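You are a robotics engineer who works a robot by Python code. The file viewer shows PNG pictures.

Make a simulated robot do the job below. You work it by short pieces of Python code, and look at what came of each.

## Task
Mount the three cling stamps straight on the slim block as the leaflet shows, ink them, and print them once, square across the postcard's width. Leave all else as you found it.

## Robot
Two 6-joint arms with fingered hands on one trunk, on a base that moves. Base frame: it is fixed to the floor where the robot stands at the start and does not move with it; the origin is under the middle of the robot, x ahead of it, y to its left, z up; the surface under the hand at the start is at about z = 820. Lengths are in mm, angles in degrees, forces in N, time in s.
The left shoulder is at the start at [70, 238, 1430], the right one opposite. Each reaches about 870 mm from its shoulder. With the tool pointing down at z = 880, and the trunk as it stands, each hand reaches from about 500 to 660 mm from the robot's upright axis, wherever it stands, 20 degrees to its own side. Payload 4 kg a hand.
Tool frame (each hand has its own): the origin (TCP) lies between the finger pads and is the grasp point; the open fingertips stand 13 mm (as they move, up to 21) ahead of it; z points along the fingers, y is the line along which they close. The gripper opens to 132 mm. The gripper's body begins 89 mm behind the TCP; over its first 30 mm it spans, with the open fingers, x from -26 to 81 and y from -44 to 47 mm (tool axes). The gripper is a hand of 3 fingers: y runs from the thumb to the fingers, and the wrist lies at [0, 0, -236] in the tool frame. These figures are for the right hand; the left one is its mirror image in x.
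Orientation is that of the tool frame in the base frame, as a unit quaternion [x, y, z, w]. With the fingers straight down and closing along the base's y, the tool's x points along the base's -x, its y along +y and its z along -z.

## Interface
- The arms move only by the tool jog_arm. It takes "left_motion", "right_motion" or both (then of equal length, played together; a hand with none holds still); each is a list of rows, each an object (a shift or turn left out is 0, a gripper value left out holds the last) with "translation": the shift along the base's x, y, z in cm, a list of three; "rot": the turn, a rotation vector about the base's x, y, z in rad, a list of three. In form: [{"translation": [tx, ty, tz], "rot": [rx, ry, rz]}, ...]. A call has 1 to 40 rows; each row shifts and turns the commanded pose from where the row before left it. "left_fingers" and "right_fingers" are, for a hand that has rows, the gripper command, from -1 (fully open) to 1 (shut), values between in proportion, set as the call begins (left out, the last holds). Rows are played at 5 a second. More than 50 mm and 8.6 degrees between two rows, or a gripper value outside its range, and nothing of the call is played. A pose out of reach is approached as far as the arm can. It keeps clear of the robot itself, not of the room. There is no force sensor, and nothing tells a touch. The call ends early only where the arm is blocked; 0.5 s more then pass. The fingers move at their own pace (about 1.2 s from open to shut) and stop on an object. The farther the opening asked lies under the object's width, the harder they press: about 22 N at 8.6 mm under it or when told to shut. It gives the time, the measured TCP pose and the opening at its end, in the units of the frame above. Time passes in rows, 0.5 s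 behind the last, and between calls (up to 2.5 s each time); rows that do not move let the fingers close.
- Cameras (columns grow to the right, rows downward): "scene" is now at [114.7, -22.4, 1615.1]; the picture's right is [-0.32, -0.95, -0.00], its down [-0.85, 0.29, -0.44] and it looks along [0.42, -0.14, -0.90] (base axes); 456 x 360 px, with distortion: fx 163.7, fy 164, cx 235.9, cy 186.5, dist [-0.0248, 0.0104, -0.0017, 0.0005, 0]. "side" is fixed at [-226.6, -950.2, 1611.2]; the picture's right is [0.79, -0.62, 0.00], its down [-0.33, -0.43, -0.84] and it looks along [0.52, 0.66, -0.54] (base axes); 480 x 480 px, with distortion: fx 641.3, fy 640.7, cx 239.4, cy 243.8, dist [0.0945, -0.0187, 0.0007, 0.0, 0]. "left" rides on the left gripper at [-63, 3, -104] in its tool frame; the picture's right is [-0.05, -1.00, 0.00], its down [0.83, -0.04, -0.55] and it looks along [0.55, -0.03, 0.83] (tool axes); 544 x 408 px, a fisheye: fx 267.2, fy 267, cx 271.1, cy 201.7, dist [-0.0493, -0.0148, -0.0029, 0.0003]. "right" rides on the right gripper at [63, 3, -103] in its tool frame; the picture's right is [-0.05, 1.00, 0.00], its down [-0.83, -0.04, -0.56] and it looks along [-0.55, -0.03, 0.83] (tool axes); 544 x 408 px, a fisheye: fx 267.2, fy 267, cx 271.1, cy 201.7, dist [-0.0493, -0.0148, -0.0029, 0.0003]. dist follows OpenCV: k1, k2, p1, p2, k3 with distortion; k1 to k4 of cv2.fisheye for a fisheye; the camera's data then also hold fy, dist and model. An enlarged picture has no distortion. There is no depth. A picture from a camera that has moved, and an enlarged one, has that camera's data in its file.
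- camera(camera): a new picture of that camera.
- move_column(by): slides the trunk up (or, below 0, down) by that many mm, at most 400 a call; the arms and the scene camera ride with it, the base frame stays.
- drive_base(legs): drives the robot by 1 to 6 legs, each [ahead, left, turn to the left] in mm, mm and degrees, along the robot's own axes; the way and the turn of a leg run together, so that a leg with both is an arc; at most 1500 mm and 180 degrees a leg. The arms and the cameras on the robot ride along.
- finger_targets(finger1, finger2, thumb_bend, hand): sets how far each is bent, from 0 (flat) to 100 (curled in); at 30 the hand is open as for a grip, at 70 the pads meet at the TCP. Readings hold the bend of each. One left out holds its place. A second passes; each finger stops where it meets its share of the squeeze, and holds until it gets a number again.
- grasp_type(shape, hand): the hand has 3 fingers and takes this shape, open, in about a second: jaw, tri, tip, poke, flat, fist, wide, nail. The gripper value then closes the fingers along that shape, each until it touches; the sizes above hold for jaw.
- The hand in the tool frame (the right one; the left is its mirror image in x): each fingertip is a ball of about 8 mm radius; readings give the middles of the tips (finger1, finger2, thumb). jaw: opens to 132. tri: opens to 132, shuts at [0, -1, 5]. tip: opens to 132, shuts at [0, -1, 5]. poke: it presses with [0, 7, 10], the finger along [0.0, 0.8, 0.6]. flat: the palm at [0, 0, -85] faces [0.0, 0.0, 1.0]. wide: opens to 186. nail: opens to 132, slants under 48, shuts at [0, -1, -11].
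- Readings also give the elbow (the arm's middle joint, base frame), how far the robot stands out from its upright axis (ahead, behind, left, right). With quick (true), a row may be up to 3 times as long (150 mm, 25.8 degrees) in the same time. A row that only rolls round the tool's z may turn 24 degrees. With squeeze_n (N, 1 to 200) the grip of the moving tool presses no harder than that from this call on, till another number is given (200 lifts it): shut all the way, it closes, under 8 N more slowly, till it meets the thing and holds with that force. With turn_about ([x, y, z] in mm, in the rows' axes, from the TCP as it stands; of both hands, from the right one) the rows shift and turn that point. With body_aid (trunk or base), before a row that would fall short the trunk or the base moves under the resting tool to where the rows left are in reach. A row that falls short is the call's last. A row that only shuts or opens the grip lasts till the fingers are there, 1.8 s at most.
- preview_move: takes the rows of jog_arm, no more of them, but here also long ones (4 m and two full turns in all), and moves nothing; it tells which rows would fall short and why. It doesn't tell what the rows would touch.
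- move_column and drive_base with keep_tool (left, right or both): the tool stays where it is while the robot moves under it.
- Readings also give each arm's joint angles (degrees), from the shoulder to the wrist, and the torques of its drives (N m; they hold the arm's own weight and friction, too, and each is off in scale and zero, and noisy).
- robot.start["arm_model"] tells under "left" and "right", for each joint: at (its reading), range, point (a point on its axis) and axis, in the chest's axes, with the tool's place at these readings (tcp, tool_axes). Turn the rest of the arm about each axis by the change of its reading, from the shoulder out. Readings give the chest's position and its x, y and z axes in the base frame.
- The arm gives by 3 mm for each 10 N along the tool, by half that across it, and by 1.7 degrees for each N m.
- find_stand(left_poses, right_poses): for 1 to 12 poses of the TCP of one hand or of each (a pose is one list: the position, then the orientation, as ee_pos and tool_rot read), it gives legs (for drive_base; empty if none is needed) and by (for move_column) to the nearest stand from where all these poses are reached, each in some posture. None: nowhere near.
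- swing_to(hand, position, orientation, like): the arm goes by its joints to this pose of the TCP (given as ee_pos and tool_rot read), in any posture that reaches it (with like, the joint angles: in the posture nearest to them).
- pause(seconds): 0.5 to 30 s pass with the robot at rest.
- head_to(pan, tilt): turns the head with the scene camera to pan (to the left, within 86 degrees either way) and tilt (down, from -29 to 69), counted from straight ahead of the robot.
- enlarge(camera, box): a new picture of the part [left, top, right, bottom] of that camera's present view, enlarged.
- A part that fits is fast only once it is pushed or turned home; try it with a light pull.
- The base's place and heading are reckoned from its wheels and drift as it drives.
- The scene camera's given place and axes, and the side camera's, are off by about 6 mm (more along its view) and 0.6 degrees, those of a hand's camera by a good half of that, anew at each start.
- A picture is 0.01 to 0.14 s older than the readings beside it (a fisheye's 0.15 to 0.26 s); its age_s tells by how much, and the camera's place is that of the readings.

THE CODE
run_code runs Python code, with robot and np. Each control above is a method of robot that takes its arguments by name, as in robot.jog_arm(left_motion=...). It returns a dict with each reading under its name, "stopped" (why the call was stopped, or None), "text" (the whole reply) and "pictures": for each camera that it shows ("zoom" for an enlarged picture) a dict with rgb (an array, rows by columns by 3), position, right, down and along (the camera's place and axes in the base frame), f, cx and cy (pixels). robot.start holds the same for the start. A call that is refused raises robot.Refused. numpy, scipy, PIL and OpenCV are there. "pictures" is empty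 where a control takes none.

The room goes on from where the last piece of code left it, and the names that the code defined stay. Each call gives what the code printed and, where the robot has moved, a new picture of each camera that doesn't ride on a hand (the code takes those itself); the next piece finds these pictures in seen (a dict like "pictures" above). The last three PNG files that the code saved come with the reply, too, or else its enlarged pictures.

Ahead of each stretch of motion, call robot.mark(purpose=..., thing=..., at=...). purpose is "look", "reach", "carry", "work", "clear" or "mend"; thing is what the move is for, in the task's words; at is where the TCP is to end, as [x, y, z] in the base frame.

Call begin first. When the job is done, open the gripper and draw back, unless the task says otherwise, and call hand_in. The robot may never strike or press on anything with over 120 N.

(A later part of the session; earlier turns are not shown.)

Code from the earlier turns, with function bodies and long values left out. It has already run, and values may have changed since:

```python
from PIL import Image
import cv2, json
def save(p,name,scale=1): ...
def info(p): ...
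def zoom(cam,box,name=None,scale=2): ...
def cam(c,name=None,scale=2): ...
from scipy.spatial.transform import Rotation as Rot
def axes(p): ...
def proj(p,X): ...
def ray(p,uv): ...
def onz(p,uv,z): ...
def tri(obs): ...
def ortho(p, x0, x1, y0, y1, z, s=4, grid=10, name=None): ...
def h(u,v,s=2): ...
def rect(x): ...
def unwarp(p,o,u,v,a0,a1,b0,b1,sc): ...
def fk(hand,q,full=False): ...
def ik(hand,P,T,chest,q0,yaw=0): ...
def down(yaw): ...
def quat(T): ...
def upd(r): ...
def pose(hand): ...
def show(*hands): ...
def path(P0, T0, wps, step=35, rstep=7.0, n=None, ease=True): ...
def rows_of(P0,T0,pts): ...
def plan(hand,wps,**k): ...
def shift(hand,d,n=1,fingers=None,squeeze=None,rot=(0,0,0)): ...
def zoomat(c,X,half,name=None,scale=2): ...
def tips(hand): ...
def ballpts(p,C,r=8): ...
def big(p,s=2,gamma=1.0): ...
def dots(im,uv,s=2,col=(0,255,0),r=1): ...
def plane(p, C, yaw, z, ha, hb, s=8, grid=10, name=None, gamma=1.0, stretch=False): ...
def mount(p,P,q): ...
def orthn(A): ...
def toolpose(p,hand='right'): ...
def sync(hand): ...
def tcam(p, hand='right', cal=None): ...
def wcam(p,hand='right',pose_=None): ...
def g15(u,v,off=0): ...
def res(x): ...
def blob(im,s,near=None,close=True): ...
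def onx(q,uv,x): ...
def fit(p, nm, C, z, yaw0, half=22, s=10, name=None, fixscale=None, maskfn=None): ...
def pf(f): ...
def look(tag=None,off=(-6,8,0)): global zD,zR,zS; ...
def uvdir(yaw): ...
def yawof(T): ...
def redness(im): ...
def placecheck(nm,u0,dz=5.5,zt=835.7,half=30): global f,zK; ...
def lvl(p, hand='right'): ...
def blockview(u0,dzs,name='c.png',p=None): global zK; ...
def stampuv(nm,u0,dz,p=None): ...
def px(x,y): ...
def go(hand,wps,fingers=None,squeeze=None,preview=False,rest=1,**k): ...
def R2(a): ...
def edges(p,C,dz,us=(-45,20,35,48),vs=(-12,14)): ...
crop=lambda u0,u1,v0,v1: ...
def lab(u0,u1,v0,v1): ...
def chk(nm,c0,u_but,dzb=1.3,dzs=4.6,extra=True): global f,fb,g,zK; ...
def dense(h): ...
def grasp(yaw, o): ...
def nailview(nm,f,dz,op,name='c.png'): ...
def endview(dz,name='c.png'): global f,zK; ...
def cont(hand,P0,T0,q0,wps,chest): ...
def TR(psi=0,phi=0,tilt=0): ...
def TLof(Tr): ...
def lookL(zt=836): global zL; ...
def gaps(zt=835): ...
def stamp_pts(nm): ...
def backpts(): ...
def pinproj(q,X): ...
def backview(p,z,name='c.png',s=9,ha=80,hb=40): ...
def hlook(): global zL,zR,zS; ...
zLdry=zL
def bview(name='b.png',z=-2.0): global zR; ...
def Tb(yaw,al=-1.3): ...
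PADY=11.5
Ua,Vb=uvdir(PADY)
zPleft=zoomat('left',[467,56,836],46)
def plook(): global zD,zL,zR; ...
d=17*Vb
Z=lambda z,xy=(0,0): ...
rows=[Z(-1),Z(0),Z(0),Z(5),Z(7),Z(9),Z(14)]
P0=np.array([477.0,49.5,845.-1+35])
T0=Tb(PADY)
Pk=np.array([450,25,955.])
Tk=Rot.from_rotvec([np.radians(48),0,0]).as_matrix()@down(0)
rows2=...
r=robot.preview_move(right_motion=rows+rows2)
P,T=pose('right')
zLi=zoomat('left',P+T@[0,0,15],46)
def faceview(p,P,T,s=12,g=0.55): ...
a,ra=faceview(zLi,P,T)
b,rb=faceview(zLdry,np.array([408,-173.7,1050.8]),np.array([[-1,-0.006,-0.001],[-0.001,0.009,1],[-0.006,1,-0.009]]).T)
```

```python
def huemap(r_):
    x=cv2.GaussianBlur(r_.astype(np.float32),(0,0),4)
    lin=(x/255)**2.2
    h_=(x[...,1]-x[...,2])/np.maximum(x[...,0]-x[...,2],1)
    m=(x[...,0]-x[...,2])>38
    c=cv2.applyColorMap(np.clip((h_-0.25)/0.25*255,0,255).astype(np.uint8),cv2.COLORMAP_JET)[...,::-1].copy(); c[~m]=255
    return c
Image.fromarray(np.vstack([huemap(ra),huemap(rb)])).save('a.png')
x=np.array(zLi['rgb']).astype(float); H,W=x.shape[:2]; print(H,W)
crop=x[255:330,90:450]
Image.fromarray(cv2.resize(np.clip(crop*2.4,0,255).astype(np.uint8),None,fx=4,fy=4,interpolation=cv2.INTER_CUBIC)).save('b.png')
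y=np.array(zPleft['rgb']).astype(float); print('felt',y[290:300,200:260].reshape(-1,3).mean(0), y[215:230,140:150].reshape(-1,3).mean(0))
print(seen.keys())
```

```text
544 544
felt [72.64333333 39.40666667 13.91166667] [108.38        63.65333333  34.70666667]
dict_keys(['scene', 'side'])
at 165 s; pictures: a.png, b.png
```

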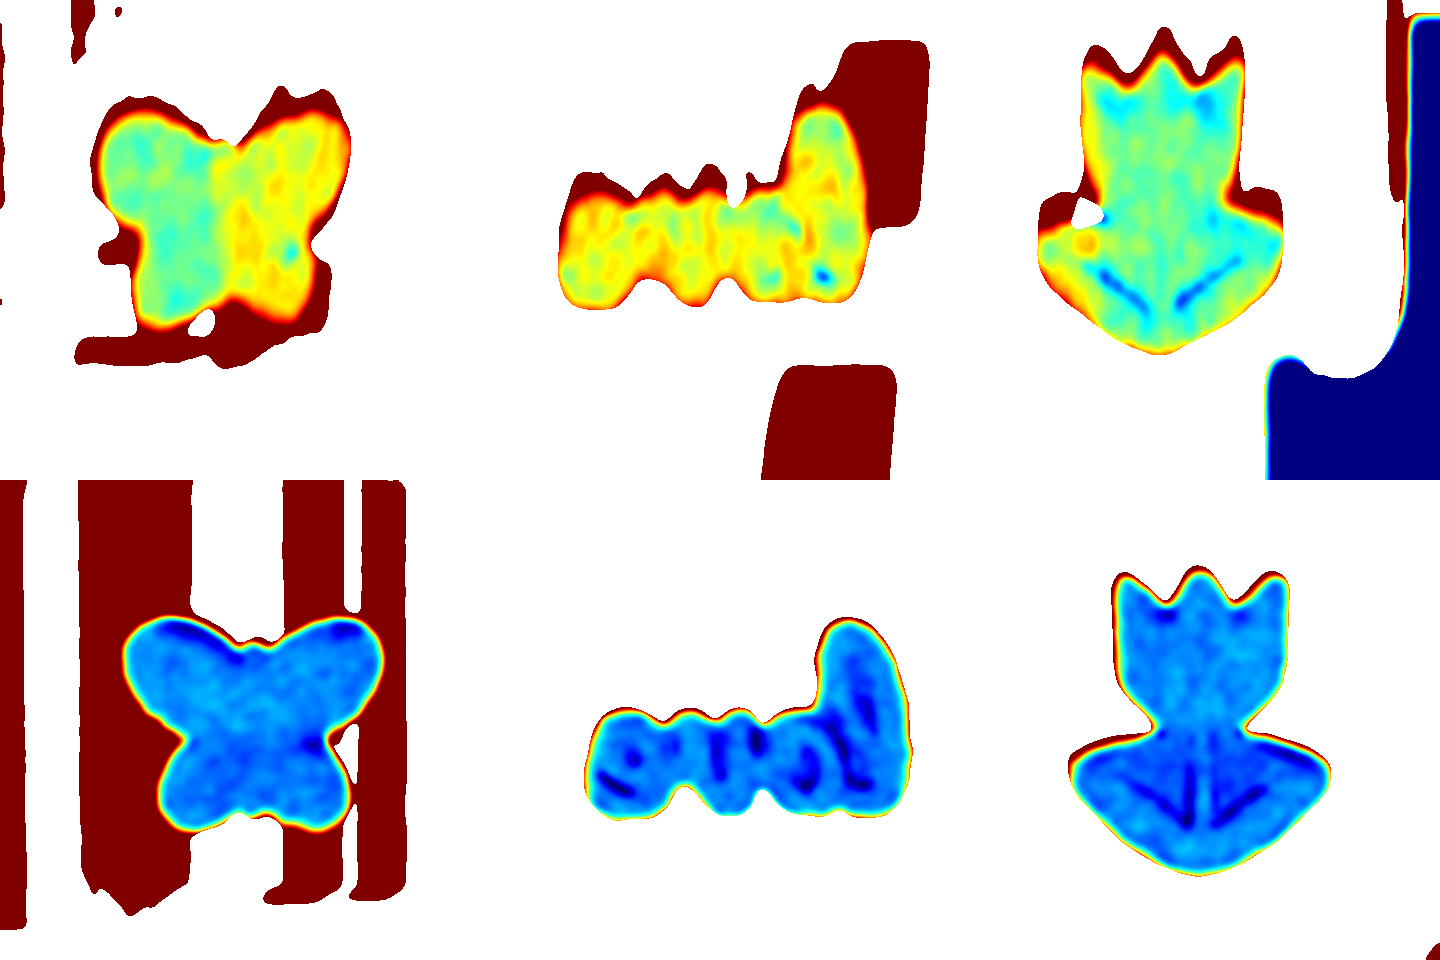

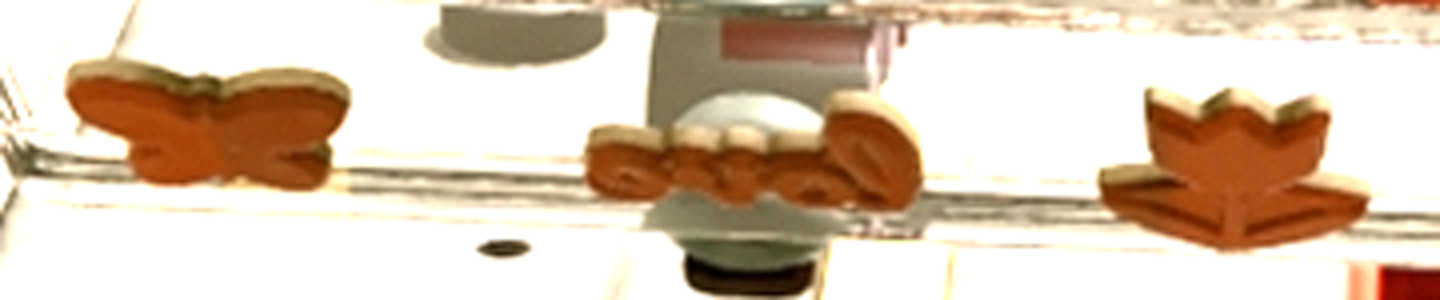

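```python
Ry=lambda a:Rot.from_euler('y',a,degrees=True).as_matrix()
Pt=np.r_[np.array([477.0,49.5])+2.5*Vb,863.5]; Tt=Tb(PADY)@Ry(-1.5)
Pb=np.r_[np.array([477.0,49.5])-16.5*Vb,863.5]; Tbf=Tb(PADY)@Ry(1.5)
rows=rows_of(Pk,Tk,path(Pk,Tk,[(P0+[-4,-3,26],Rot.from_rotvec([np.radians(12),0,0]).as_matrix()@down(9)),(Pt+[0,0,6],Tt)],step=30,rstep=7.5))
rows+=[Z(-4),Z(-2)]
r=robot.preview_move(right_motion=rows); print(len(rows),r['text'])
robot.mark(purpose='work',thing='ink pad',at=[Pt[0],Pt[1],853])
rows+=[Z(-5),Z(-6),Z(-5),Z(-4),Z(0)]
upd(robot.jog_arm(right_motion=rows)); plook()
```

```text
10 every row is in reach
right fingertips at the last pose, as now bent (base frame): [[463.0, 74.0, 860.0], [486.0, 79.0, 861.0], [485.0, 26.0, 860.0]]
t 167.7 stopped None base [9.4, 264.2, -0.2] chest [6.9, 268.3, 1430.7]
right [480.3  50.2 854. ] x [-0.979 -0.201 -0.034] y [-0.202  0.979  0.024] z [ 0.028  0.031 -0.999] w 39.6 jaw bend [59.0, 59.0, 59.0]
   tips [[12.0, 27.0, 4.0], [-12.6, 26.9, 4.0], [-0.1, -24.9, 2.6]] q [9.2, -1.9, 0.0, 80.8, -0.1, -88.4, -101.4] tq [4.9, -0.25, 0.6, 1.0, 0.15, 0.69, 0.03]
at 168 s; pictures: scene, side, a.png, b.png, c.png
```

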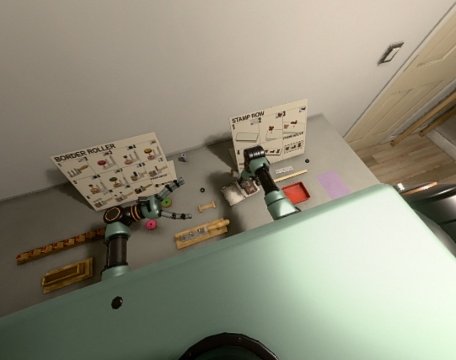

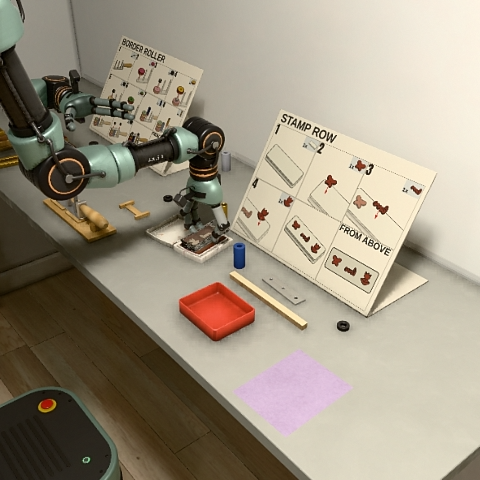

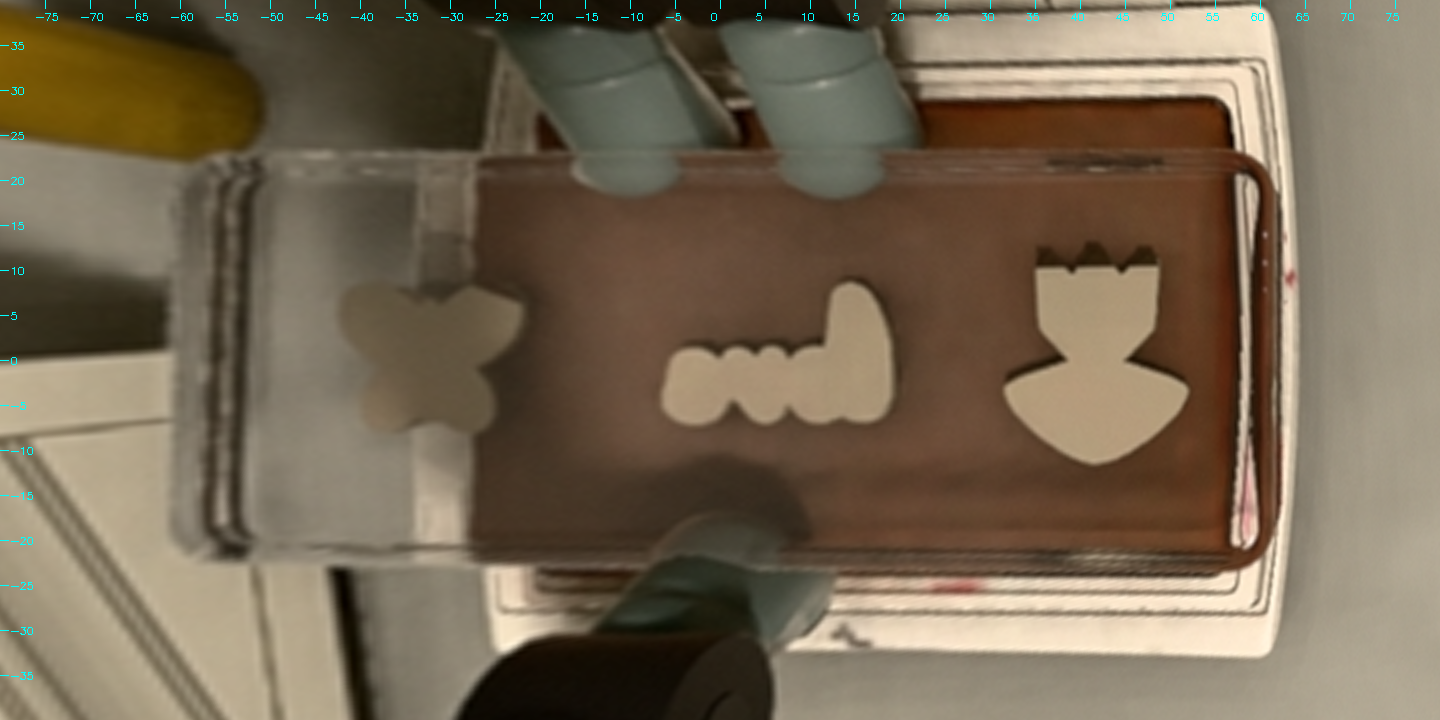

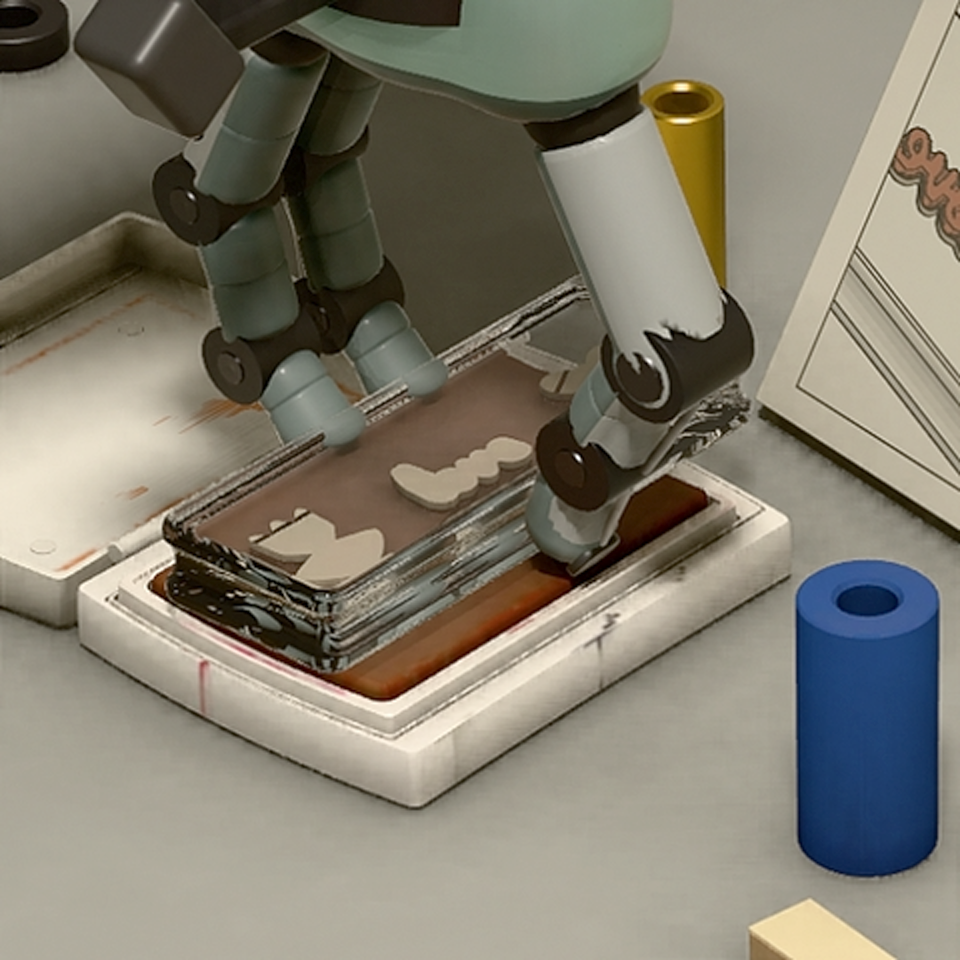

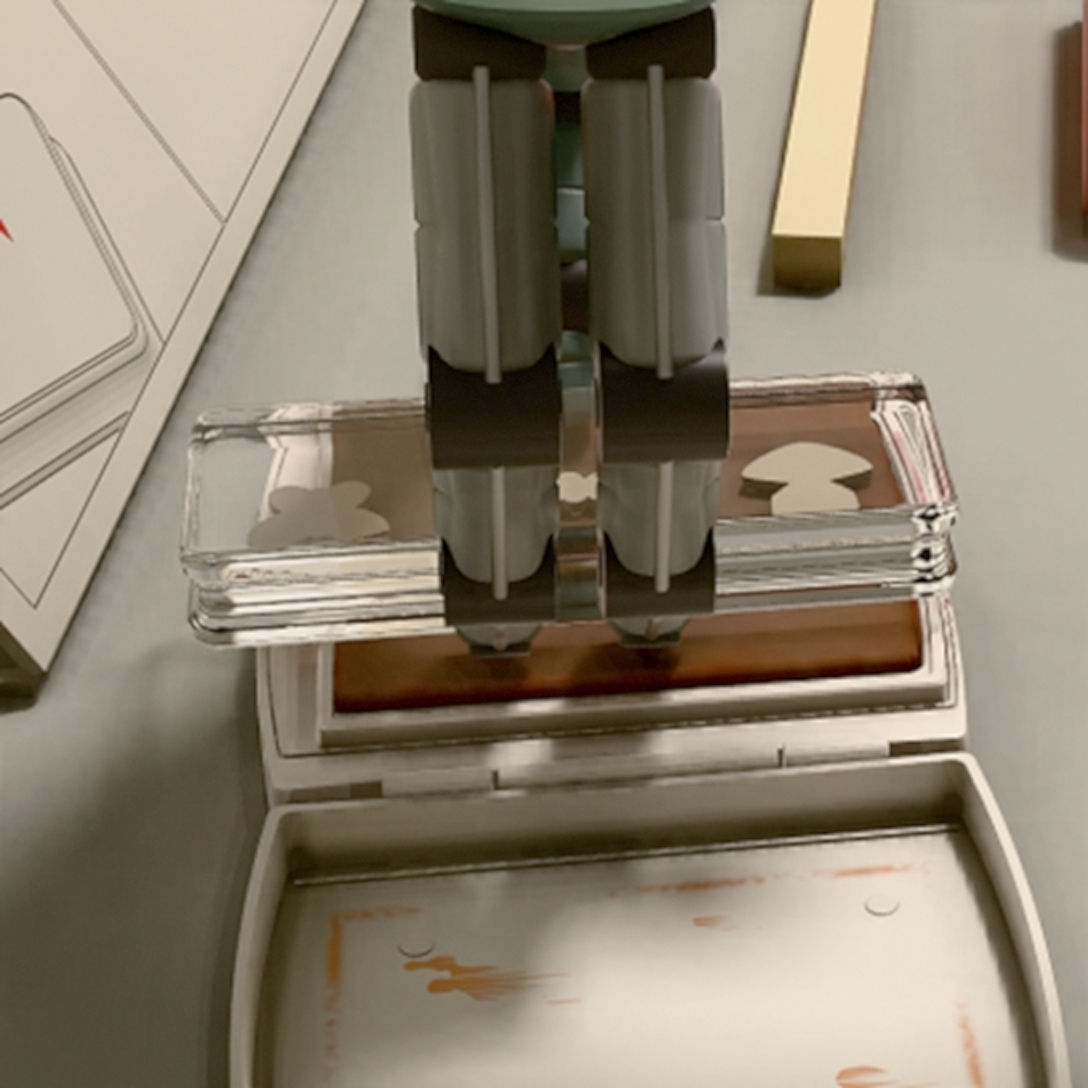

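```python
def rv(Ta,Tb_): return Rot.from_matrix(Tb_@Ta.T).as_rotvec()
def ZR(z,xy=(0,0),r=(0,0,0)): return {'translation':[xy[0]/10,xy[1]/10,z/10],'rot':list(map(float,r))}
Tt2=Tb(PADY,-2.3)@Ry(-1.5); w=rv(Tt,Tt2)
rows=[Z(5),Z(7),Z(7),ZR(1,r=w/2),ZR(-2,r=w/2),Z(-6),Z(-7),Z(-5),Z(0)]
upd(robot.jog_arm(right_motion=rows)); plook()
```

```text
t 169.6 stopped None base [9.3, 264.2, -0.2] chest [6.6, 267.8, 1430.8]
right [480.3  50.4 853.7] x [-0.979 -0.2   -0.032] y [-0.201  0.979  0.037] z [ 0.024  0.043 -0.999] w 39.6 jaw bend [59.0, 59.0, 59.0]
   tips [[12.0, 27.0, 4.0], [-12.6, 26.9, 4.0], [-0.1, -24.9, 2.6]] q [9.4, -1.5, 0.0, 80.5, 0.9, -88.6, -101.5] tq [5.22, -0.79, 0.88, 1.26, 0.42, 0.67, 0.06]
at 170 s; pictures: scene, side, a.png, b.png, c.png
```

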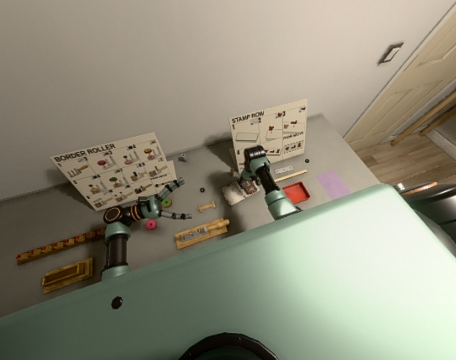

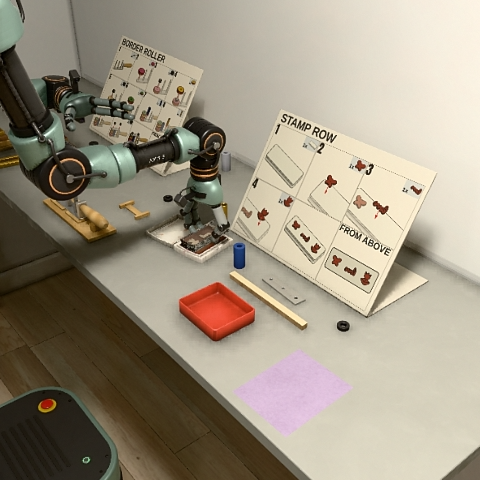

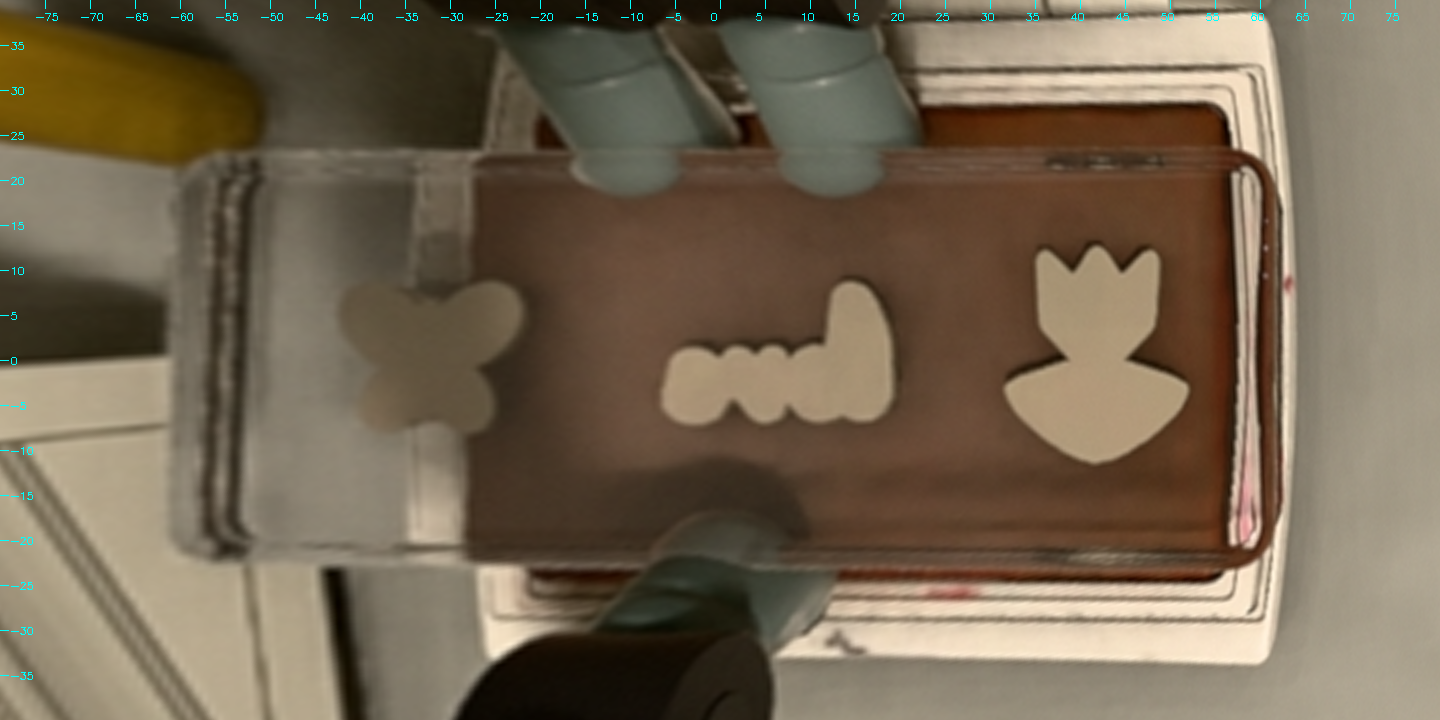

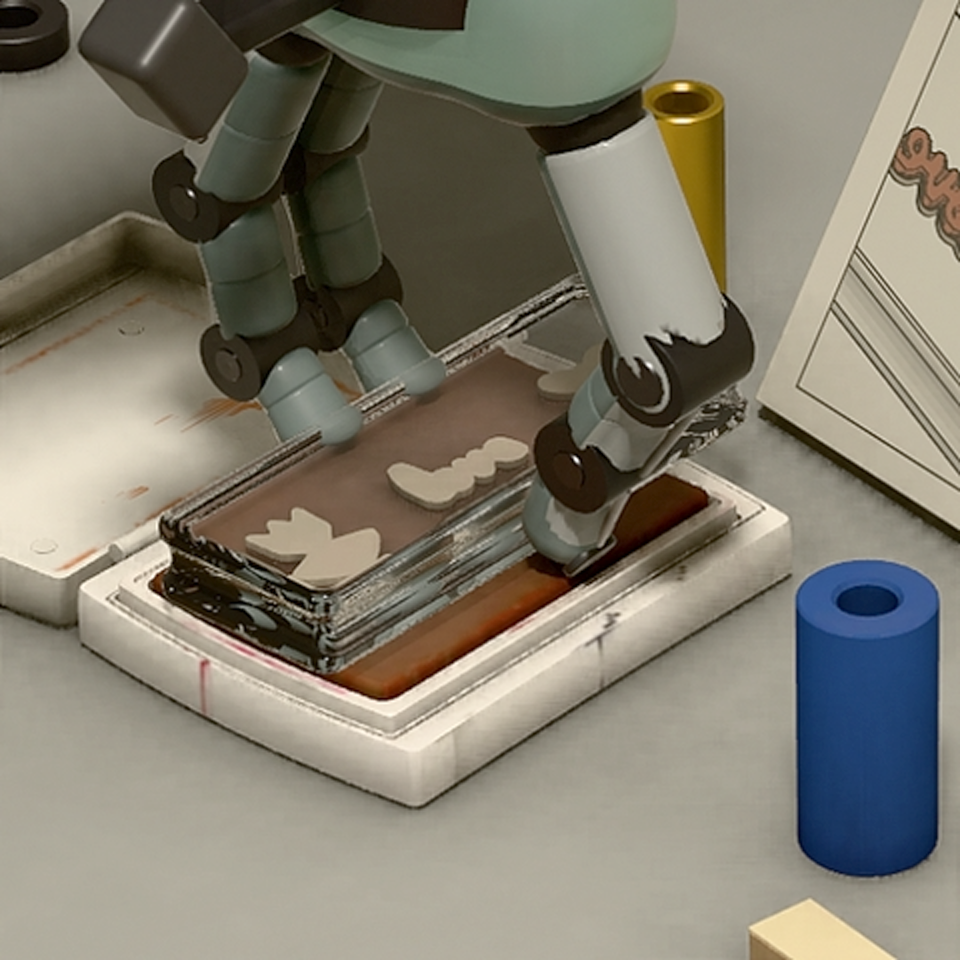

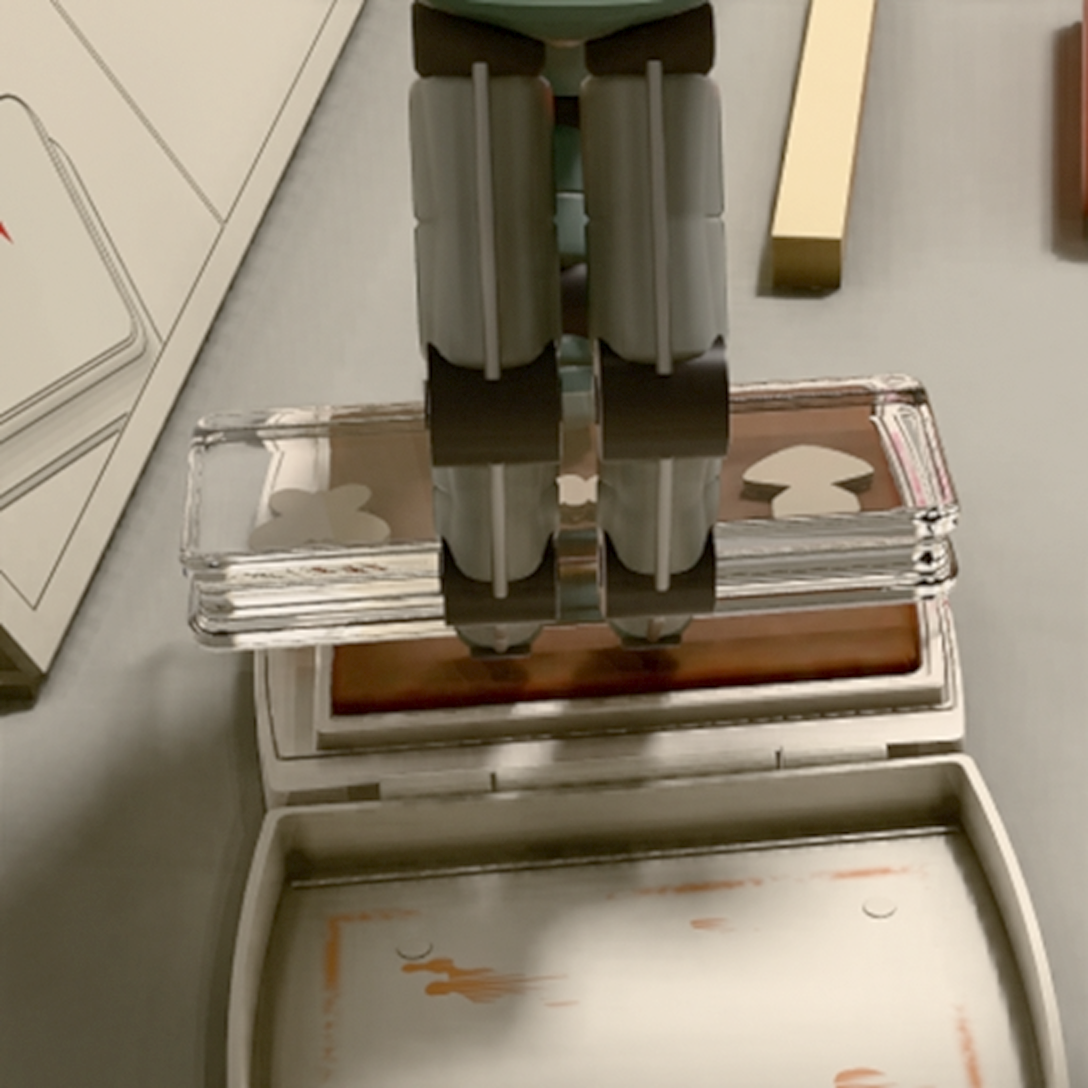

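```python
Tbf=Tb(PADY,-2.2)@Ry(1.2); w=rv(Tt2,Tbf); d=(Pb-Pt)[:2]
robot.mark(purpose='work',thing='ink pad',at=[Pb[0],Pb[1],853])
rows=[Z(5),Z(7),Z(7),Z(3),ZR(1,d*.5,w/2),ZR(-1,d*.5,w/2),Z(-4),Z(-6),Z(-7),Z(-5),Z(0)]
upd(robot.jog_arm(right_motion=rows)); plook()
```

```text
t 172.1 stopped None base [9.3, 264.2, -0.2] chest [9.0, 268.9, 1428.9]
right [460.5  45.  853.3] x [-0.98  -0.199  0.012] y [-0.198  0.979  0.037] z [-0.02   0.034 -0.999] w 39.6 jaw bend [59.0, 59.0, 59.0]
   tips [[12.0, 27.0, 4.0], [-12.6, 26.9, 4.0], [-0.1, -24.9, 2.6]] q [7.7, -1.2, 0.0, 82.7, 0.7, -91.6, -101.5] tq [3.89, -1.08, 0.63, 1.82, 0.21, 0.83, 0.05]
at 172 s; pictures: scene, side, a.png, b.png, c.png
```

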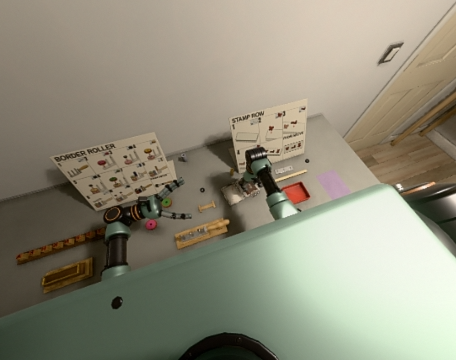

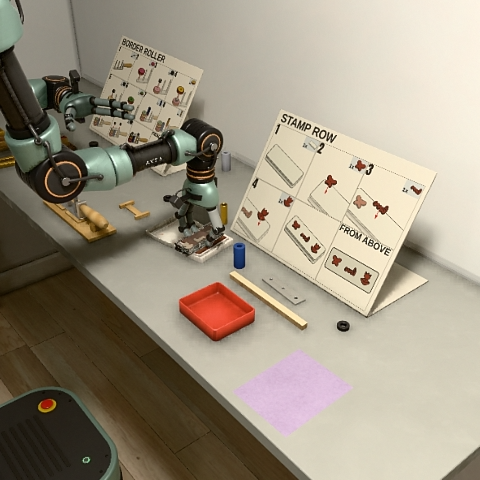

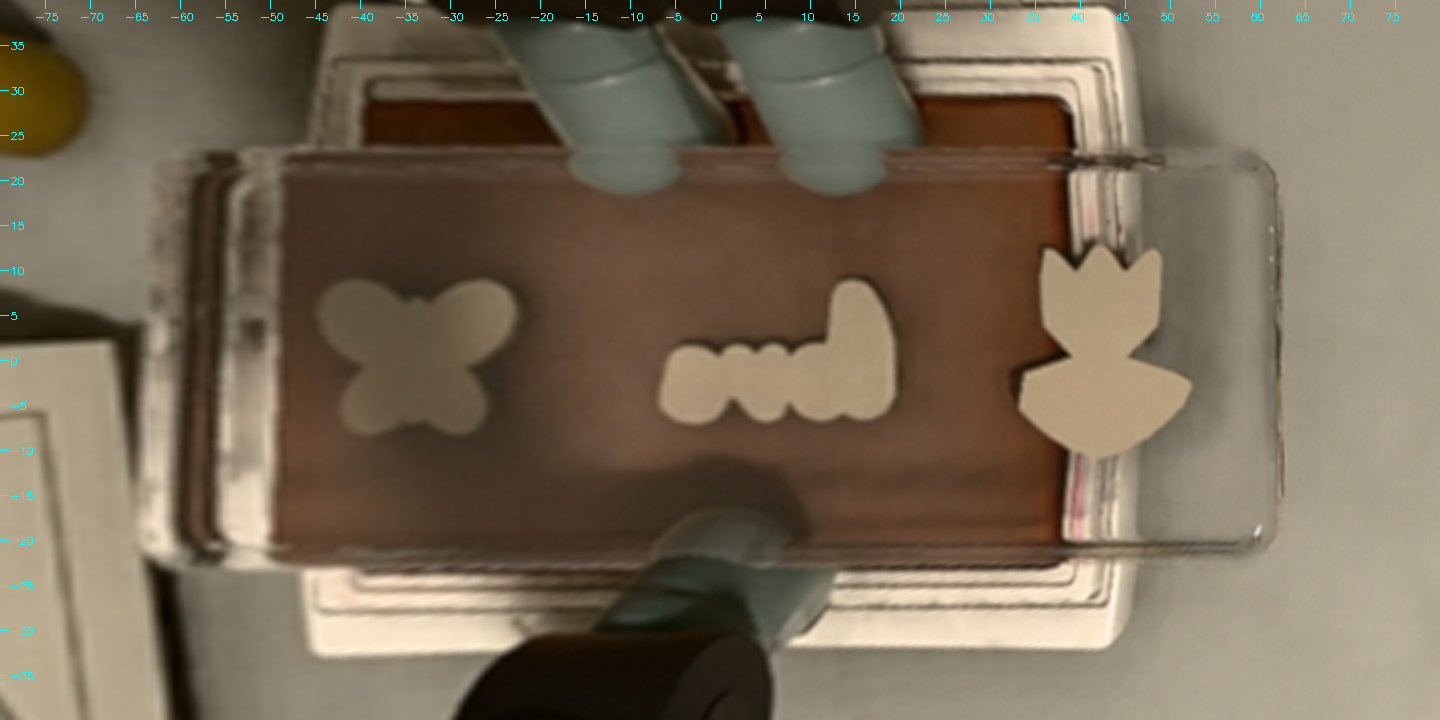

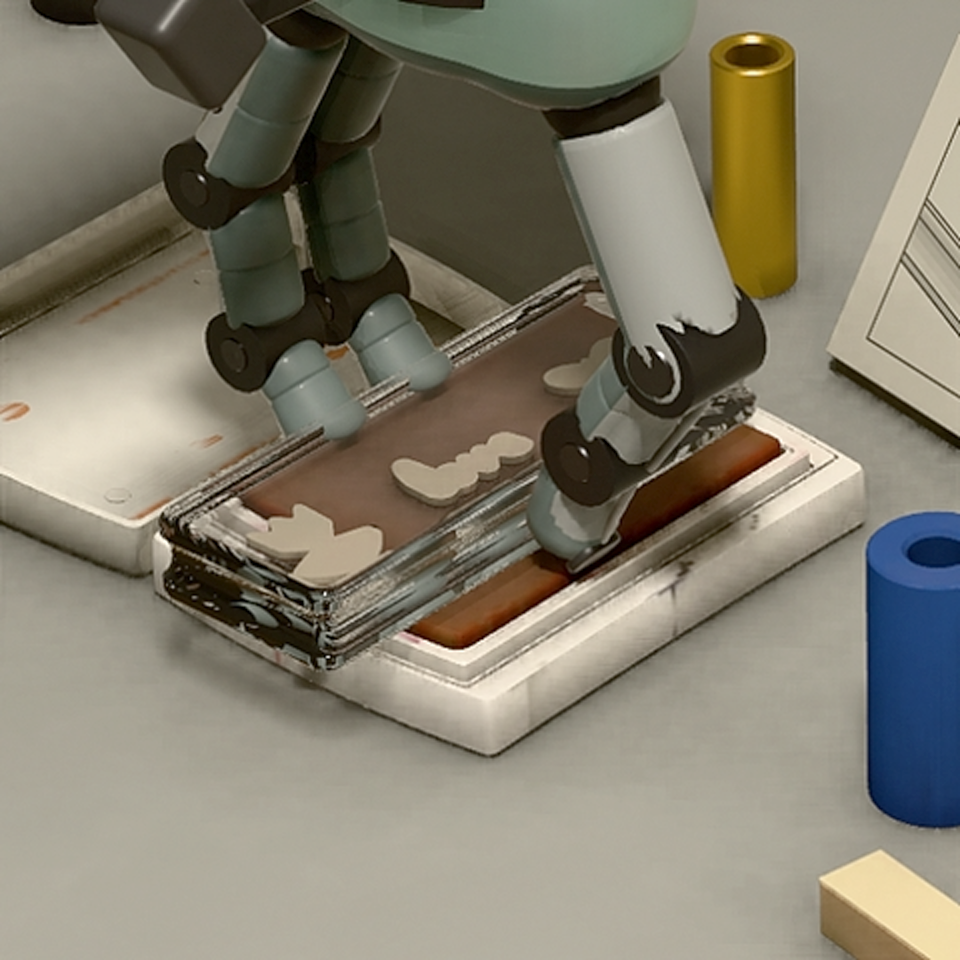

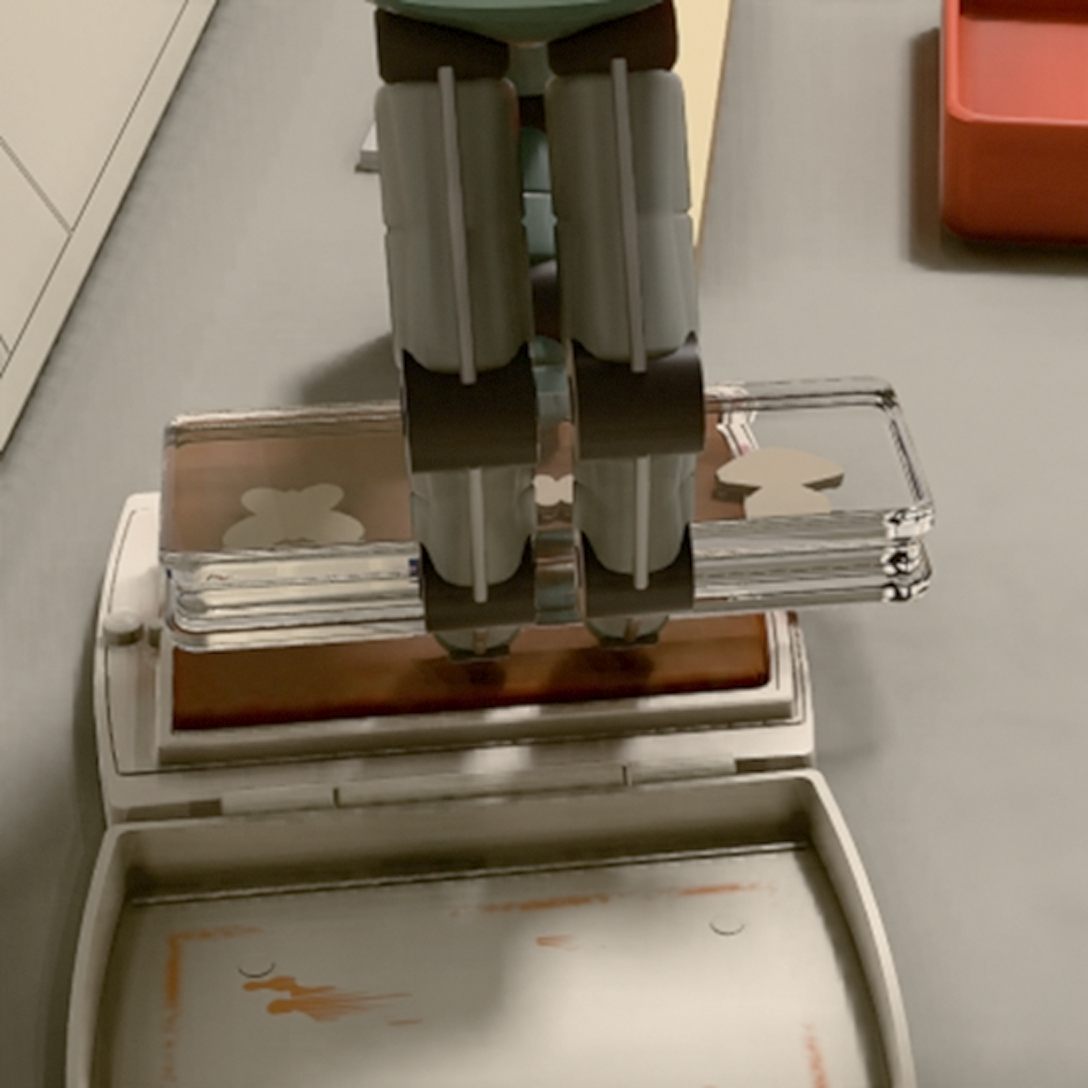

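```python
d=2*Vb
rows=[Z(3),Z(5),Z(7),Z(5),Z(0,d),Z(-3),Z(-6),Z(-6),Z(-5),Z(0),Z(0),Z(0),Z(0),Z(3),Z(5),Z(7),Z(9),Z(12)]
upd(robot.jog_arm(right_motion=rows))
P1=np.r_[Pb[:2]+d,843.5+36]
rows2=rows_of(P1,Tbf,path(P1,Tbf,[(P1+[-3,-3,32],Rot.from_rotvec([np.radians(13),0,0]).as_matrix()@down(9)),(Pk,Tk)],step=30,rstep=7.5))
robot.mark(purpose='look',thing='inked stamps',at=Pk.tolist())
upd(robot.jog_arm(right_motion=rows2)); sync('right'); show('right'); P,T=pose('right')
zLi2=zoomat('left',P+T@[0,0,15],46)
a2,ra2=faceview(zLi2,P,T)
Image.fromarray(np.vstack([a2,a])).save('a.png')
Image.fromarray(np.vstack([huemap(ra2),huemap(ra)])).save('b.png')
bview('c.png')
```

```text
t 178.3 stopped None base [9.4, 264.2, -0.2] chest [12.2, 267.4, 1430.4]
right [450.2  24.6 956.9] x [-1.     0.004 -0.005] y [-0.001  0.668  0.744] z [ 0.006  0.744 -0.668] w 39.3 jaw bend [59.0, 59.0, 59.0]
   tips [[12.0, 27.0, 4.0], [-12.6, 26.9, 4.0], [-0.1, -24.9, 2.6]] q [5.2, 27.3, 0.0, 82.8, 75.1, -91.4, -93.4] tq [10.73, 4.96, 0.54, 7.58, 0.75, -0.11, 0.02]
at 178 s; pictures: scene, side, a.png, b.png, c.png
```

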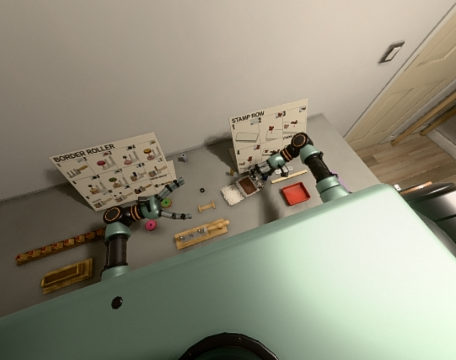

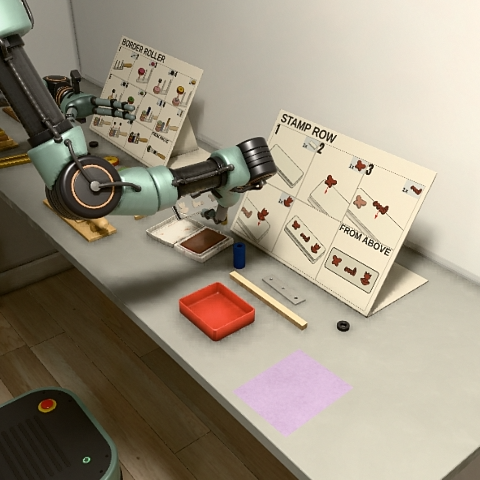

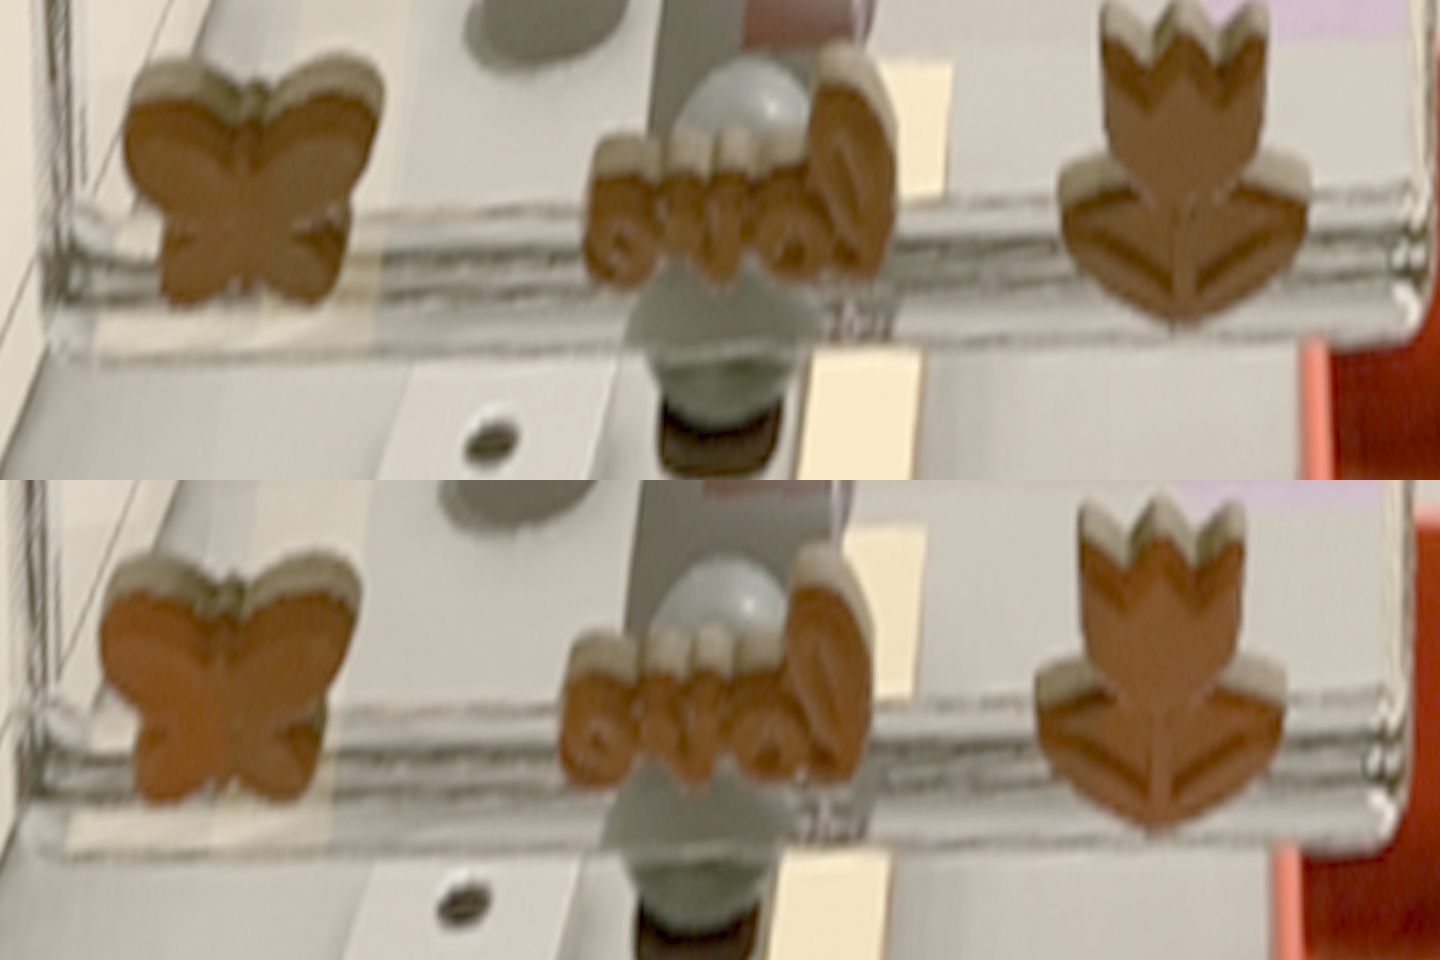

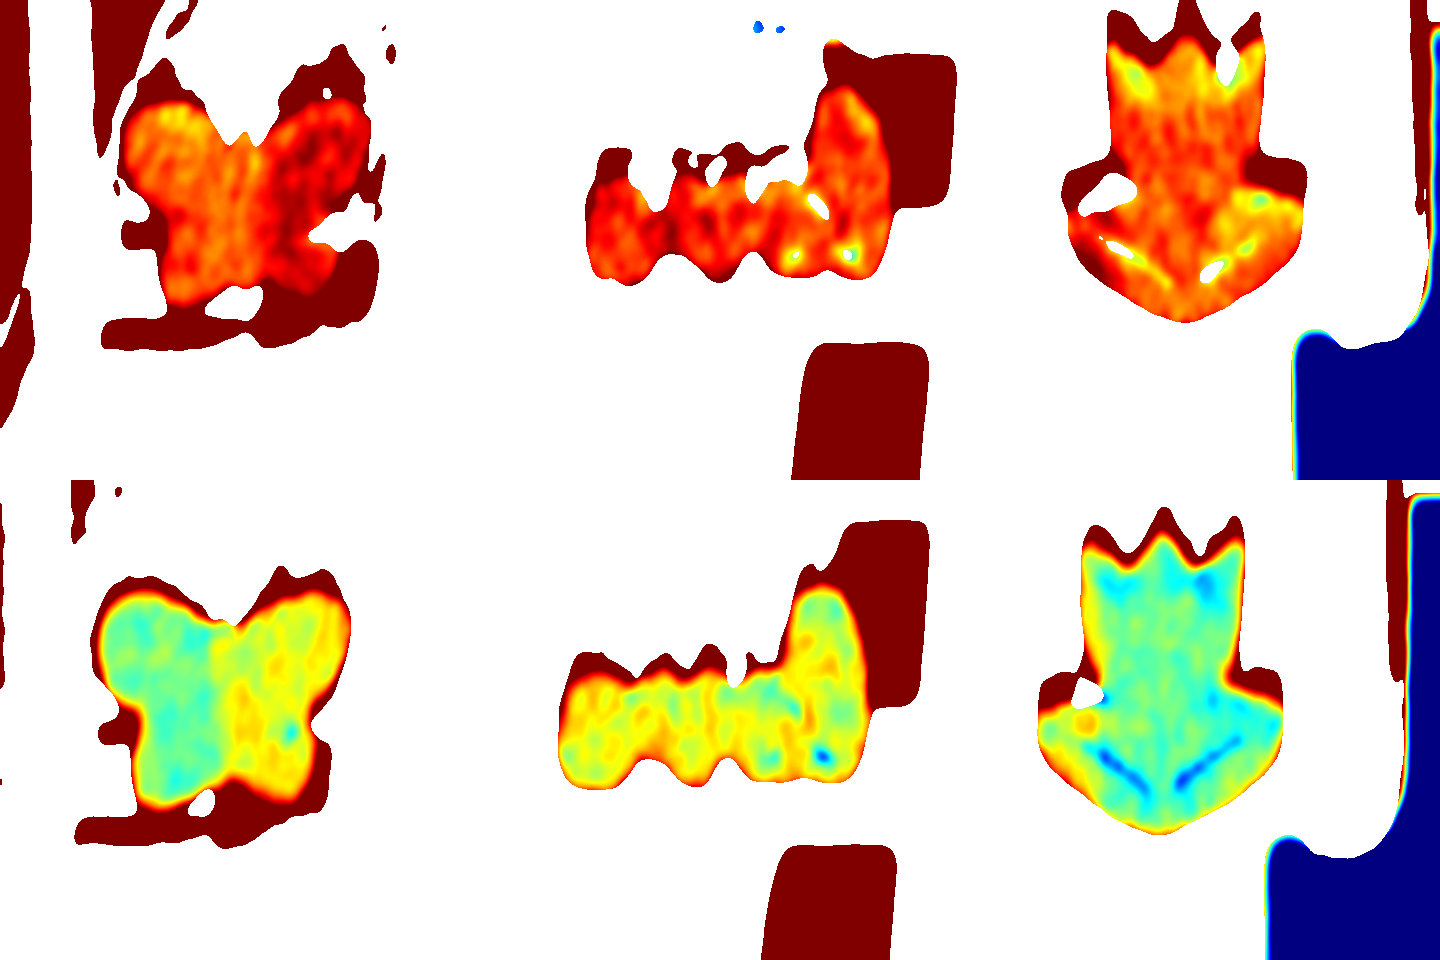

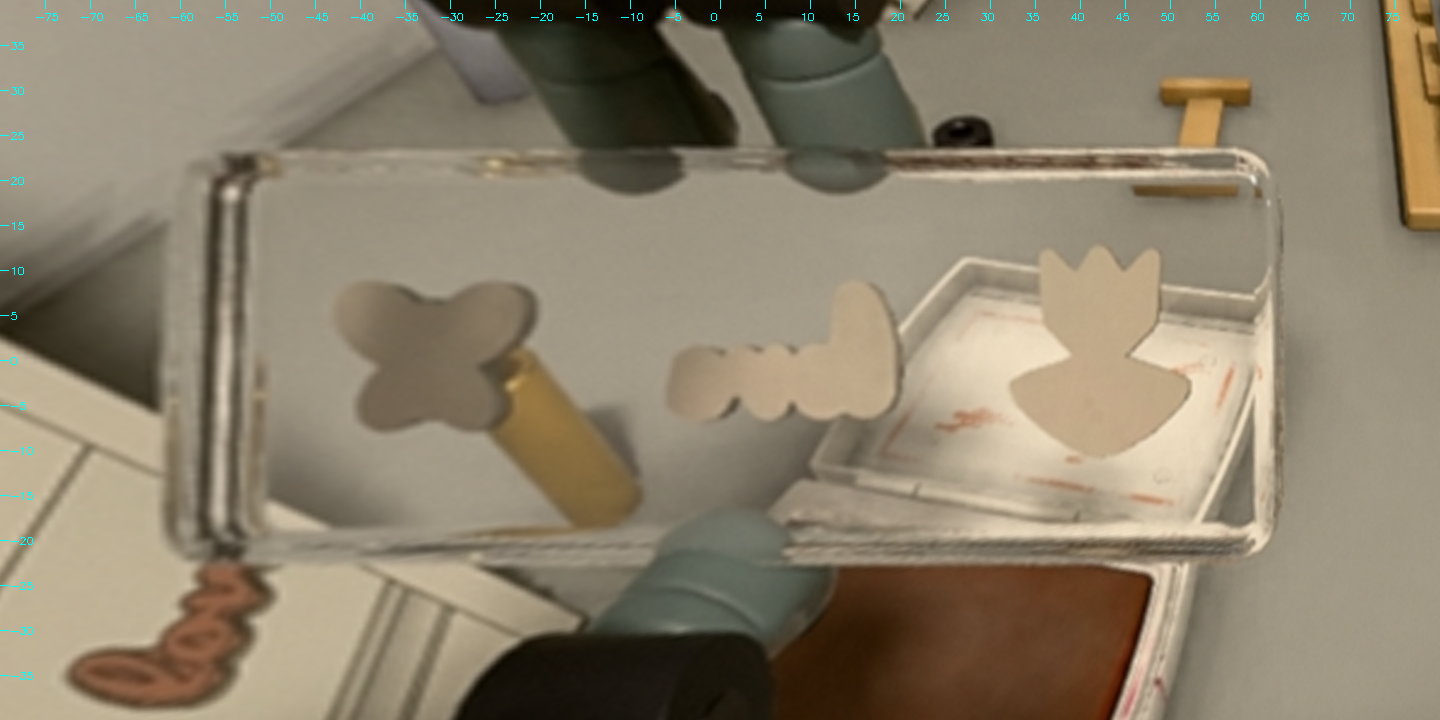

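```python
CC=np.array([330.6,-401.]); CY=3.0
Th=Tb(CY-90,-2.1); Ph=np.r_[CC,858]
wps=[((395,-170,935),Rot.from_rotvec([np.radians(14),0,0]).as_matrix()@down(-42)),((335,-385,885),Tb(-83,-2.1)),(Ph,Th)]
rows=rows_of(Pk,Tk,path(Pk,Tk,wps,step=36,rstep=7.5))+[Z(0)]*3
r=robot.preview_move(right_motion=rows); print(len(rows),r['text'])
if 'every row is in reach' in r['text']:
    robot.mark(purpose='carry',thing='postcard',at=[CC[0],CC[1],836])
    upd(robot.jog_arm(right_motion=rows)); sync('right'); show('right'); P,T=pose('right')
    zCr=cam('right')
    _=plane(wcam(zCr),CC,CY,821,90,100,s=5,grid=10,name='a.png',gamma=.8)
    zD=zoomat('side',P+[-6,8,-25],70); Image.fromarray(big(zD,2,0.8)).save('b.png')
    Image.fromarray(big(zCr,2,0.8)).save('c.png')
```

```text
19 every row is in reach
right fingertips at the last pose, as now bent (base frame): [[357.0, -388.0, 855.0], [359.0, -412.0, 855.0], [306.0, -403.0, 855.0]]
t 182.9 stopped None base [9.4, 264.2, -0.2] chest [11.7, 265.6, 1429.6]
right [ 332.4 -400.8  858. ] x [-0.059  0.998 -0.003] y [0.998 0.059 0.033] z [ 0.033 -0.001 -0.999] w 39.3 jaw bend [59.0, 59.0, 59.0]
   tips [[12.0, 27.0, 4.0], [-12.6, 26.9, 4.0], [-0.1, -24.9, 2.6]] q [-3.5, 53.4, 0.0, 53.1, 62.3, -64.3, -35.8] tq [5.19, 13.38, 0.8, 3.59, 0.13, 0.03, 0.0]
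at 183 s; pictures: scene, side, a.png, b.png, c.png
```

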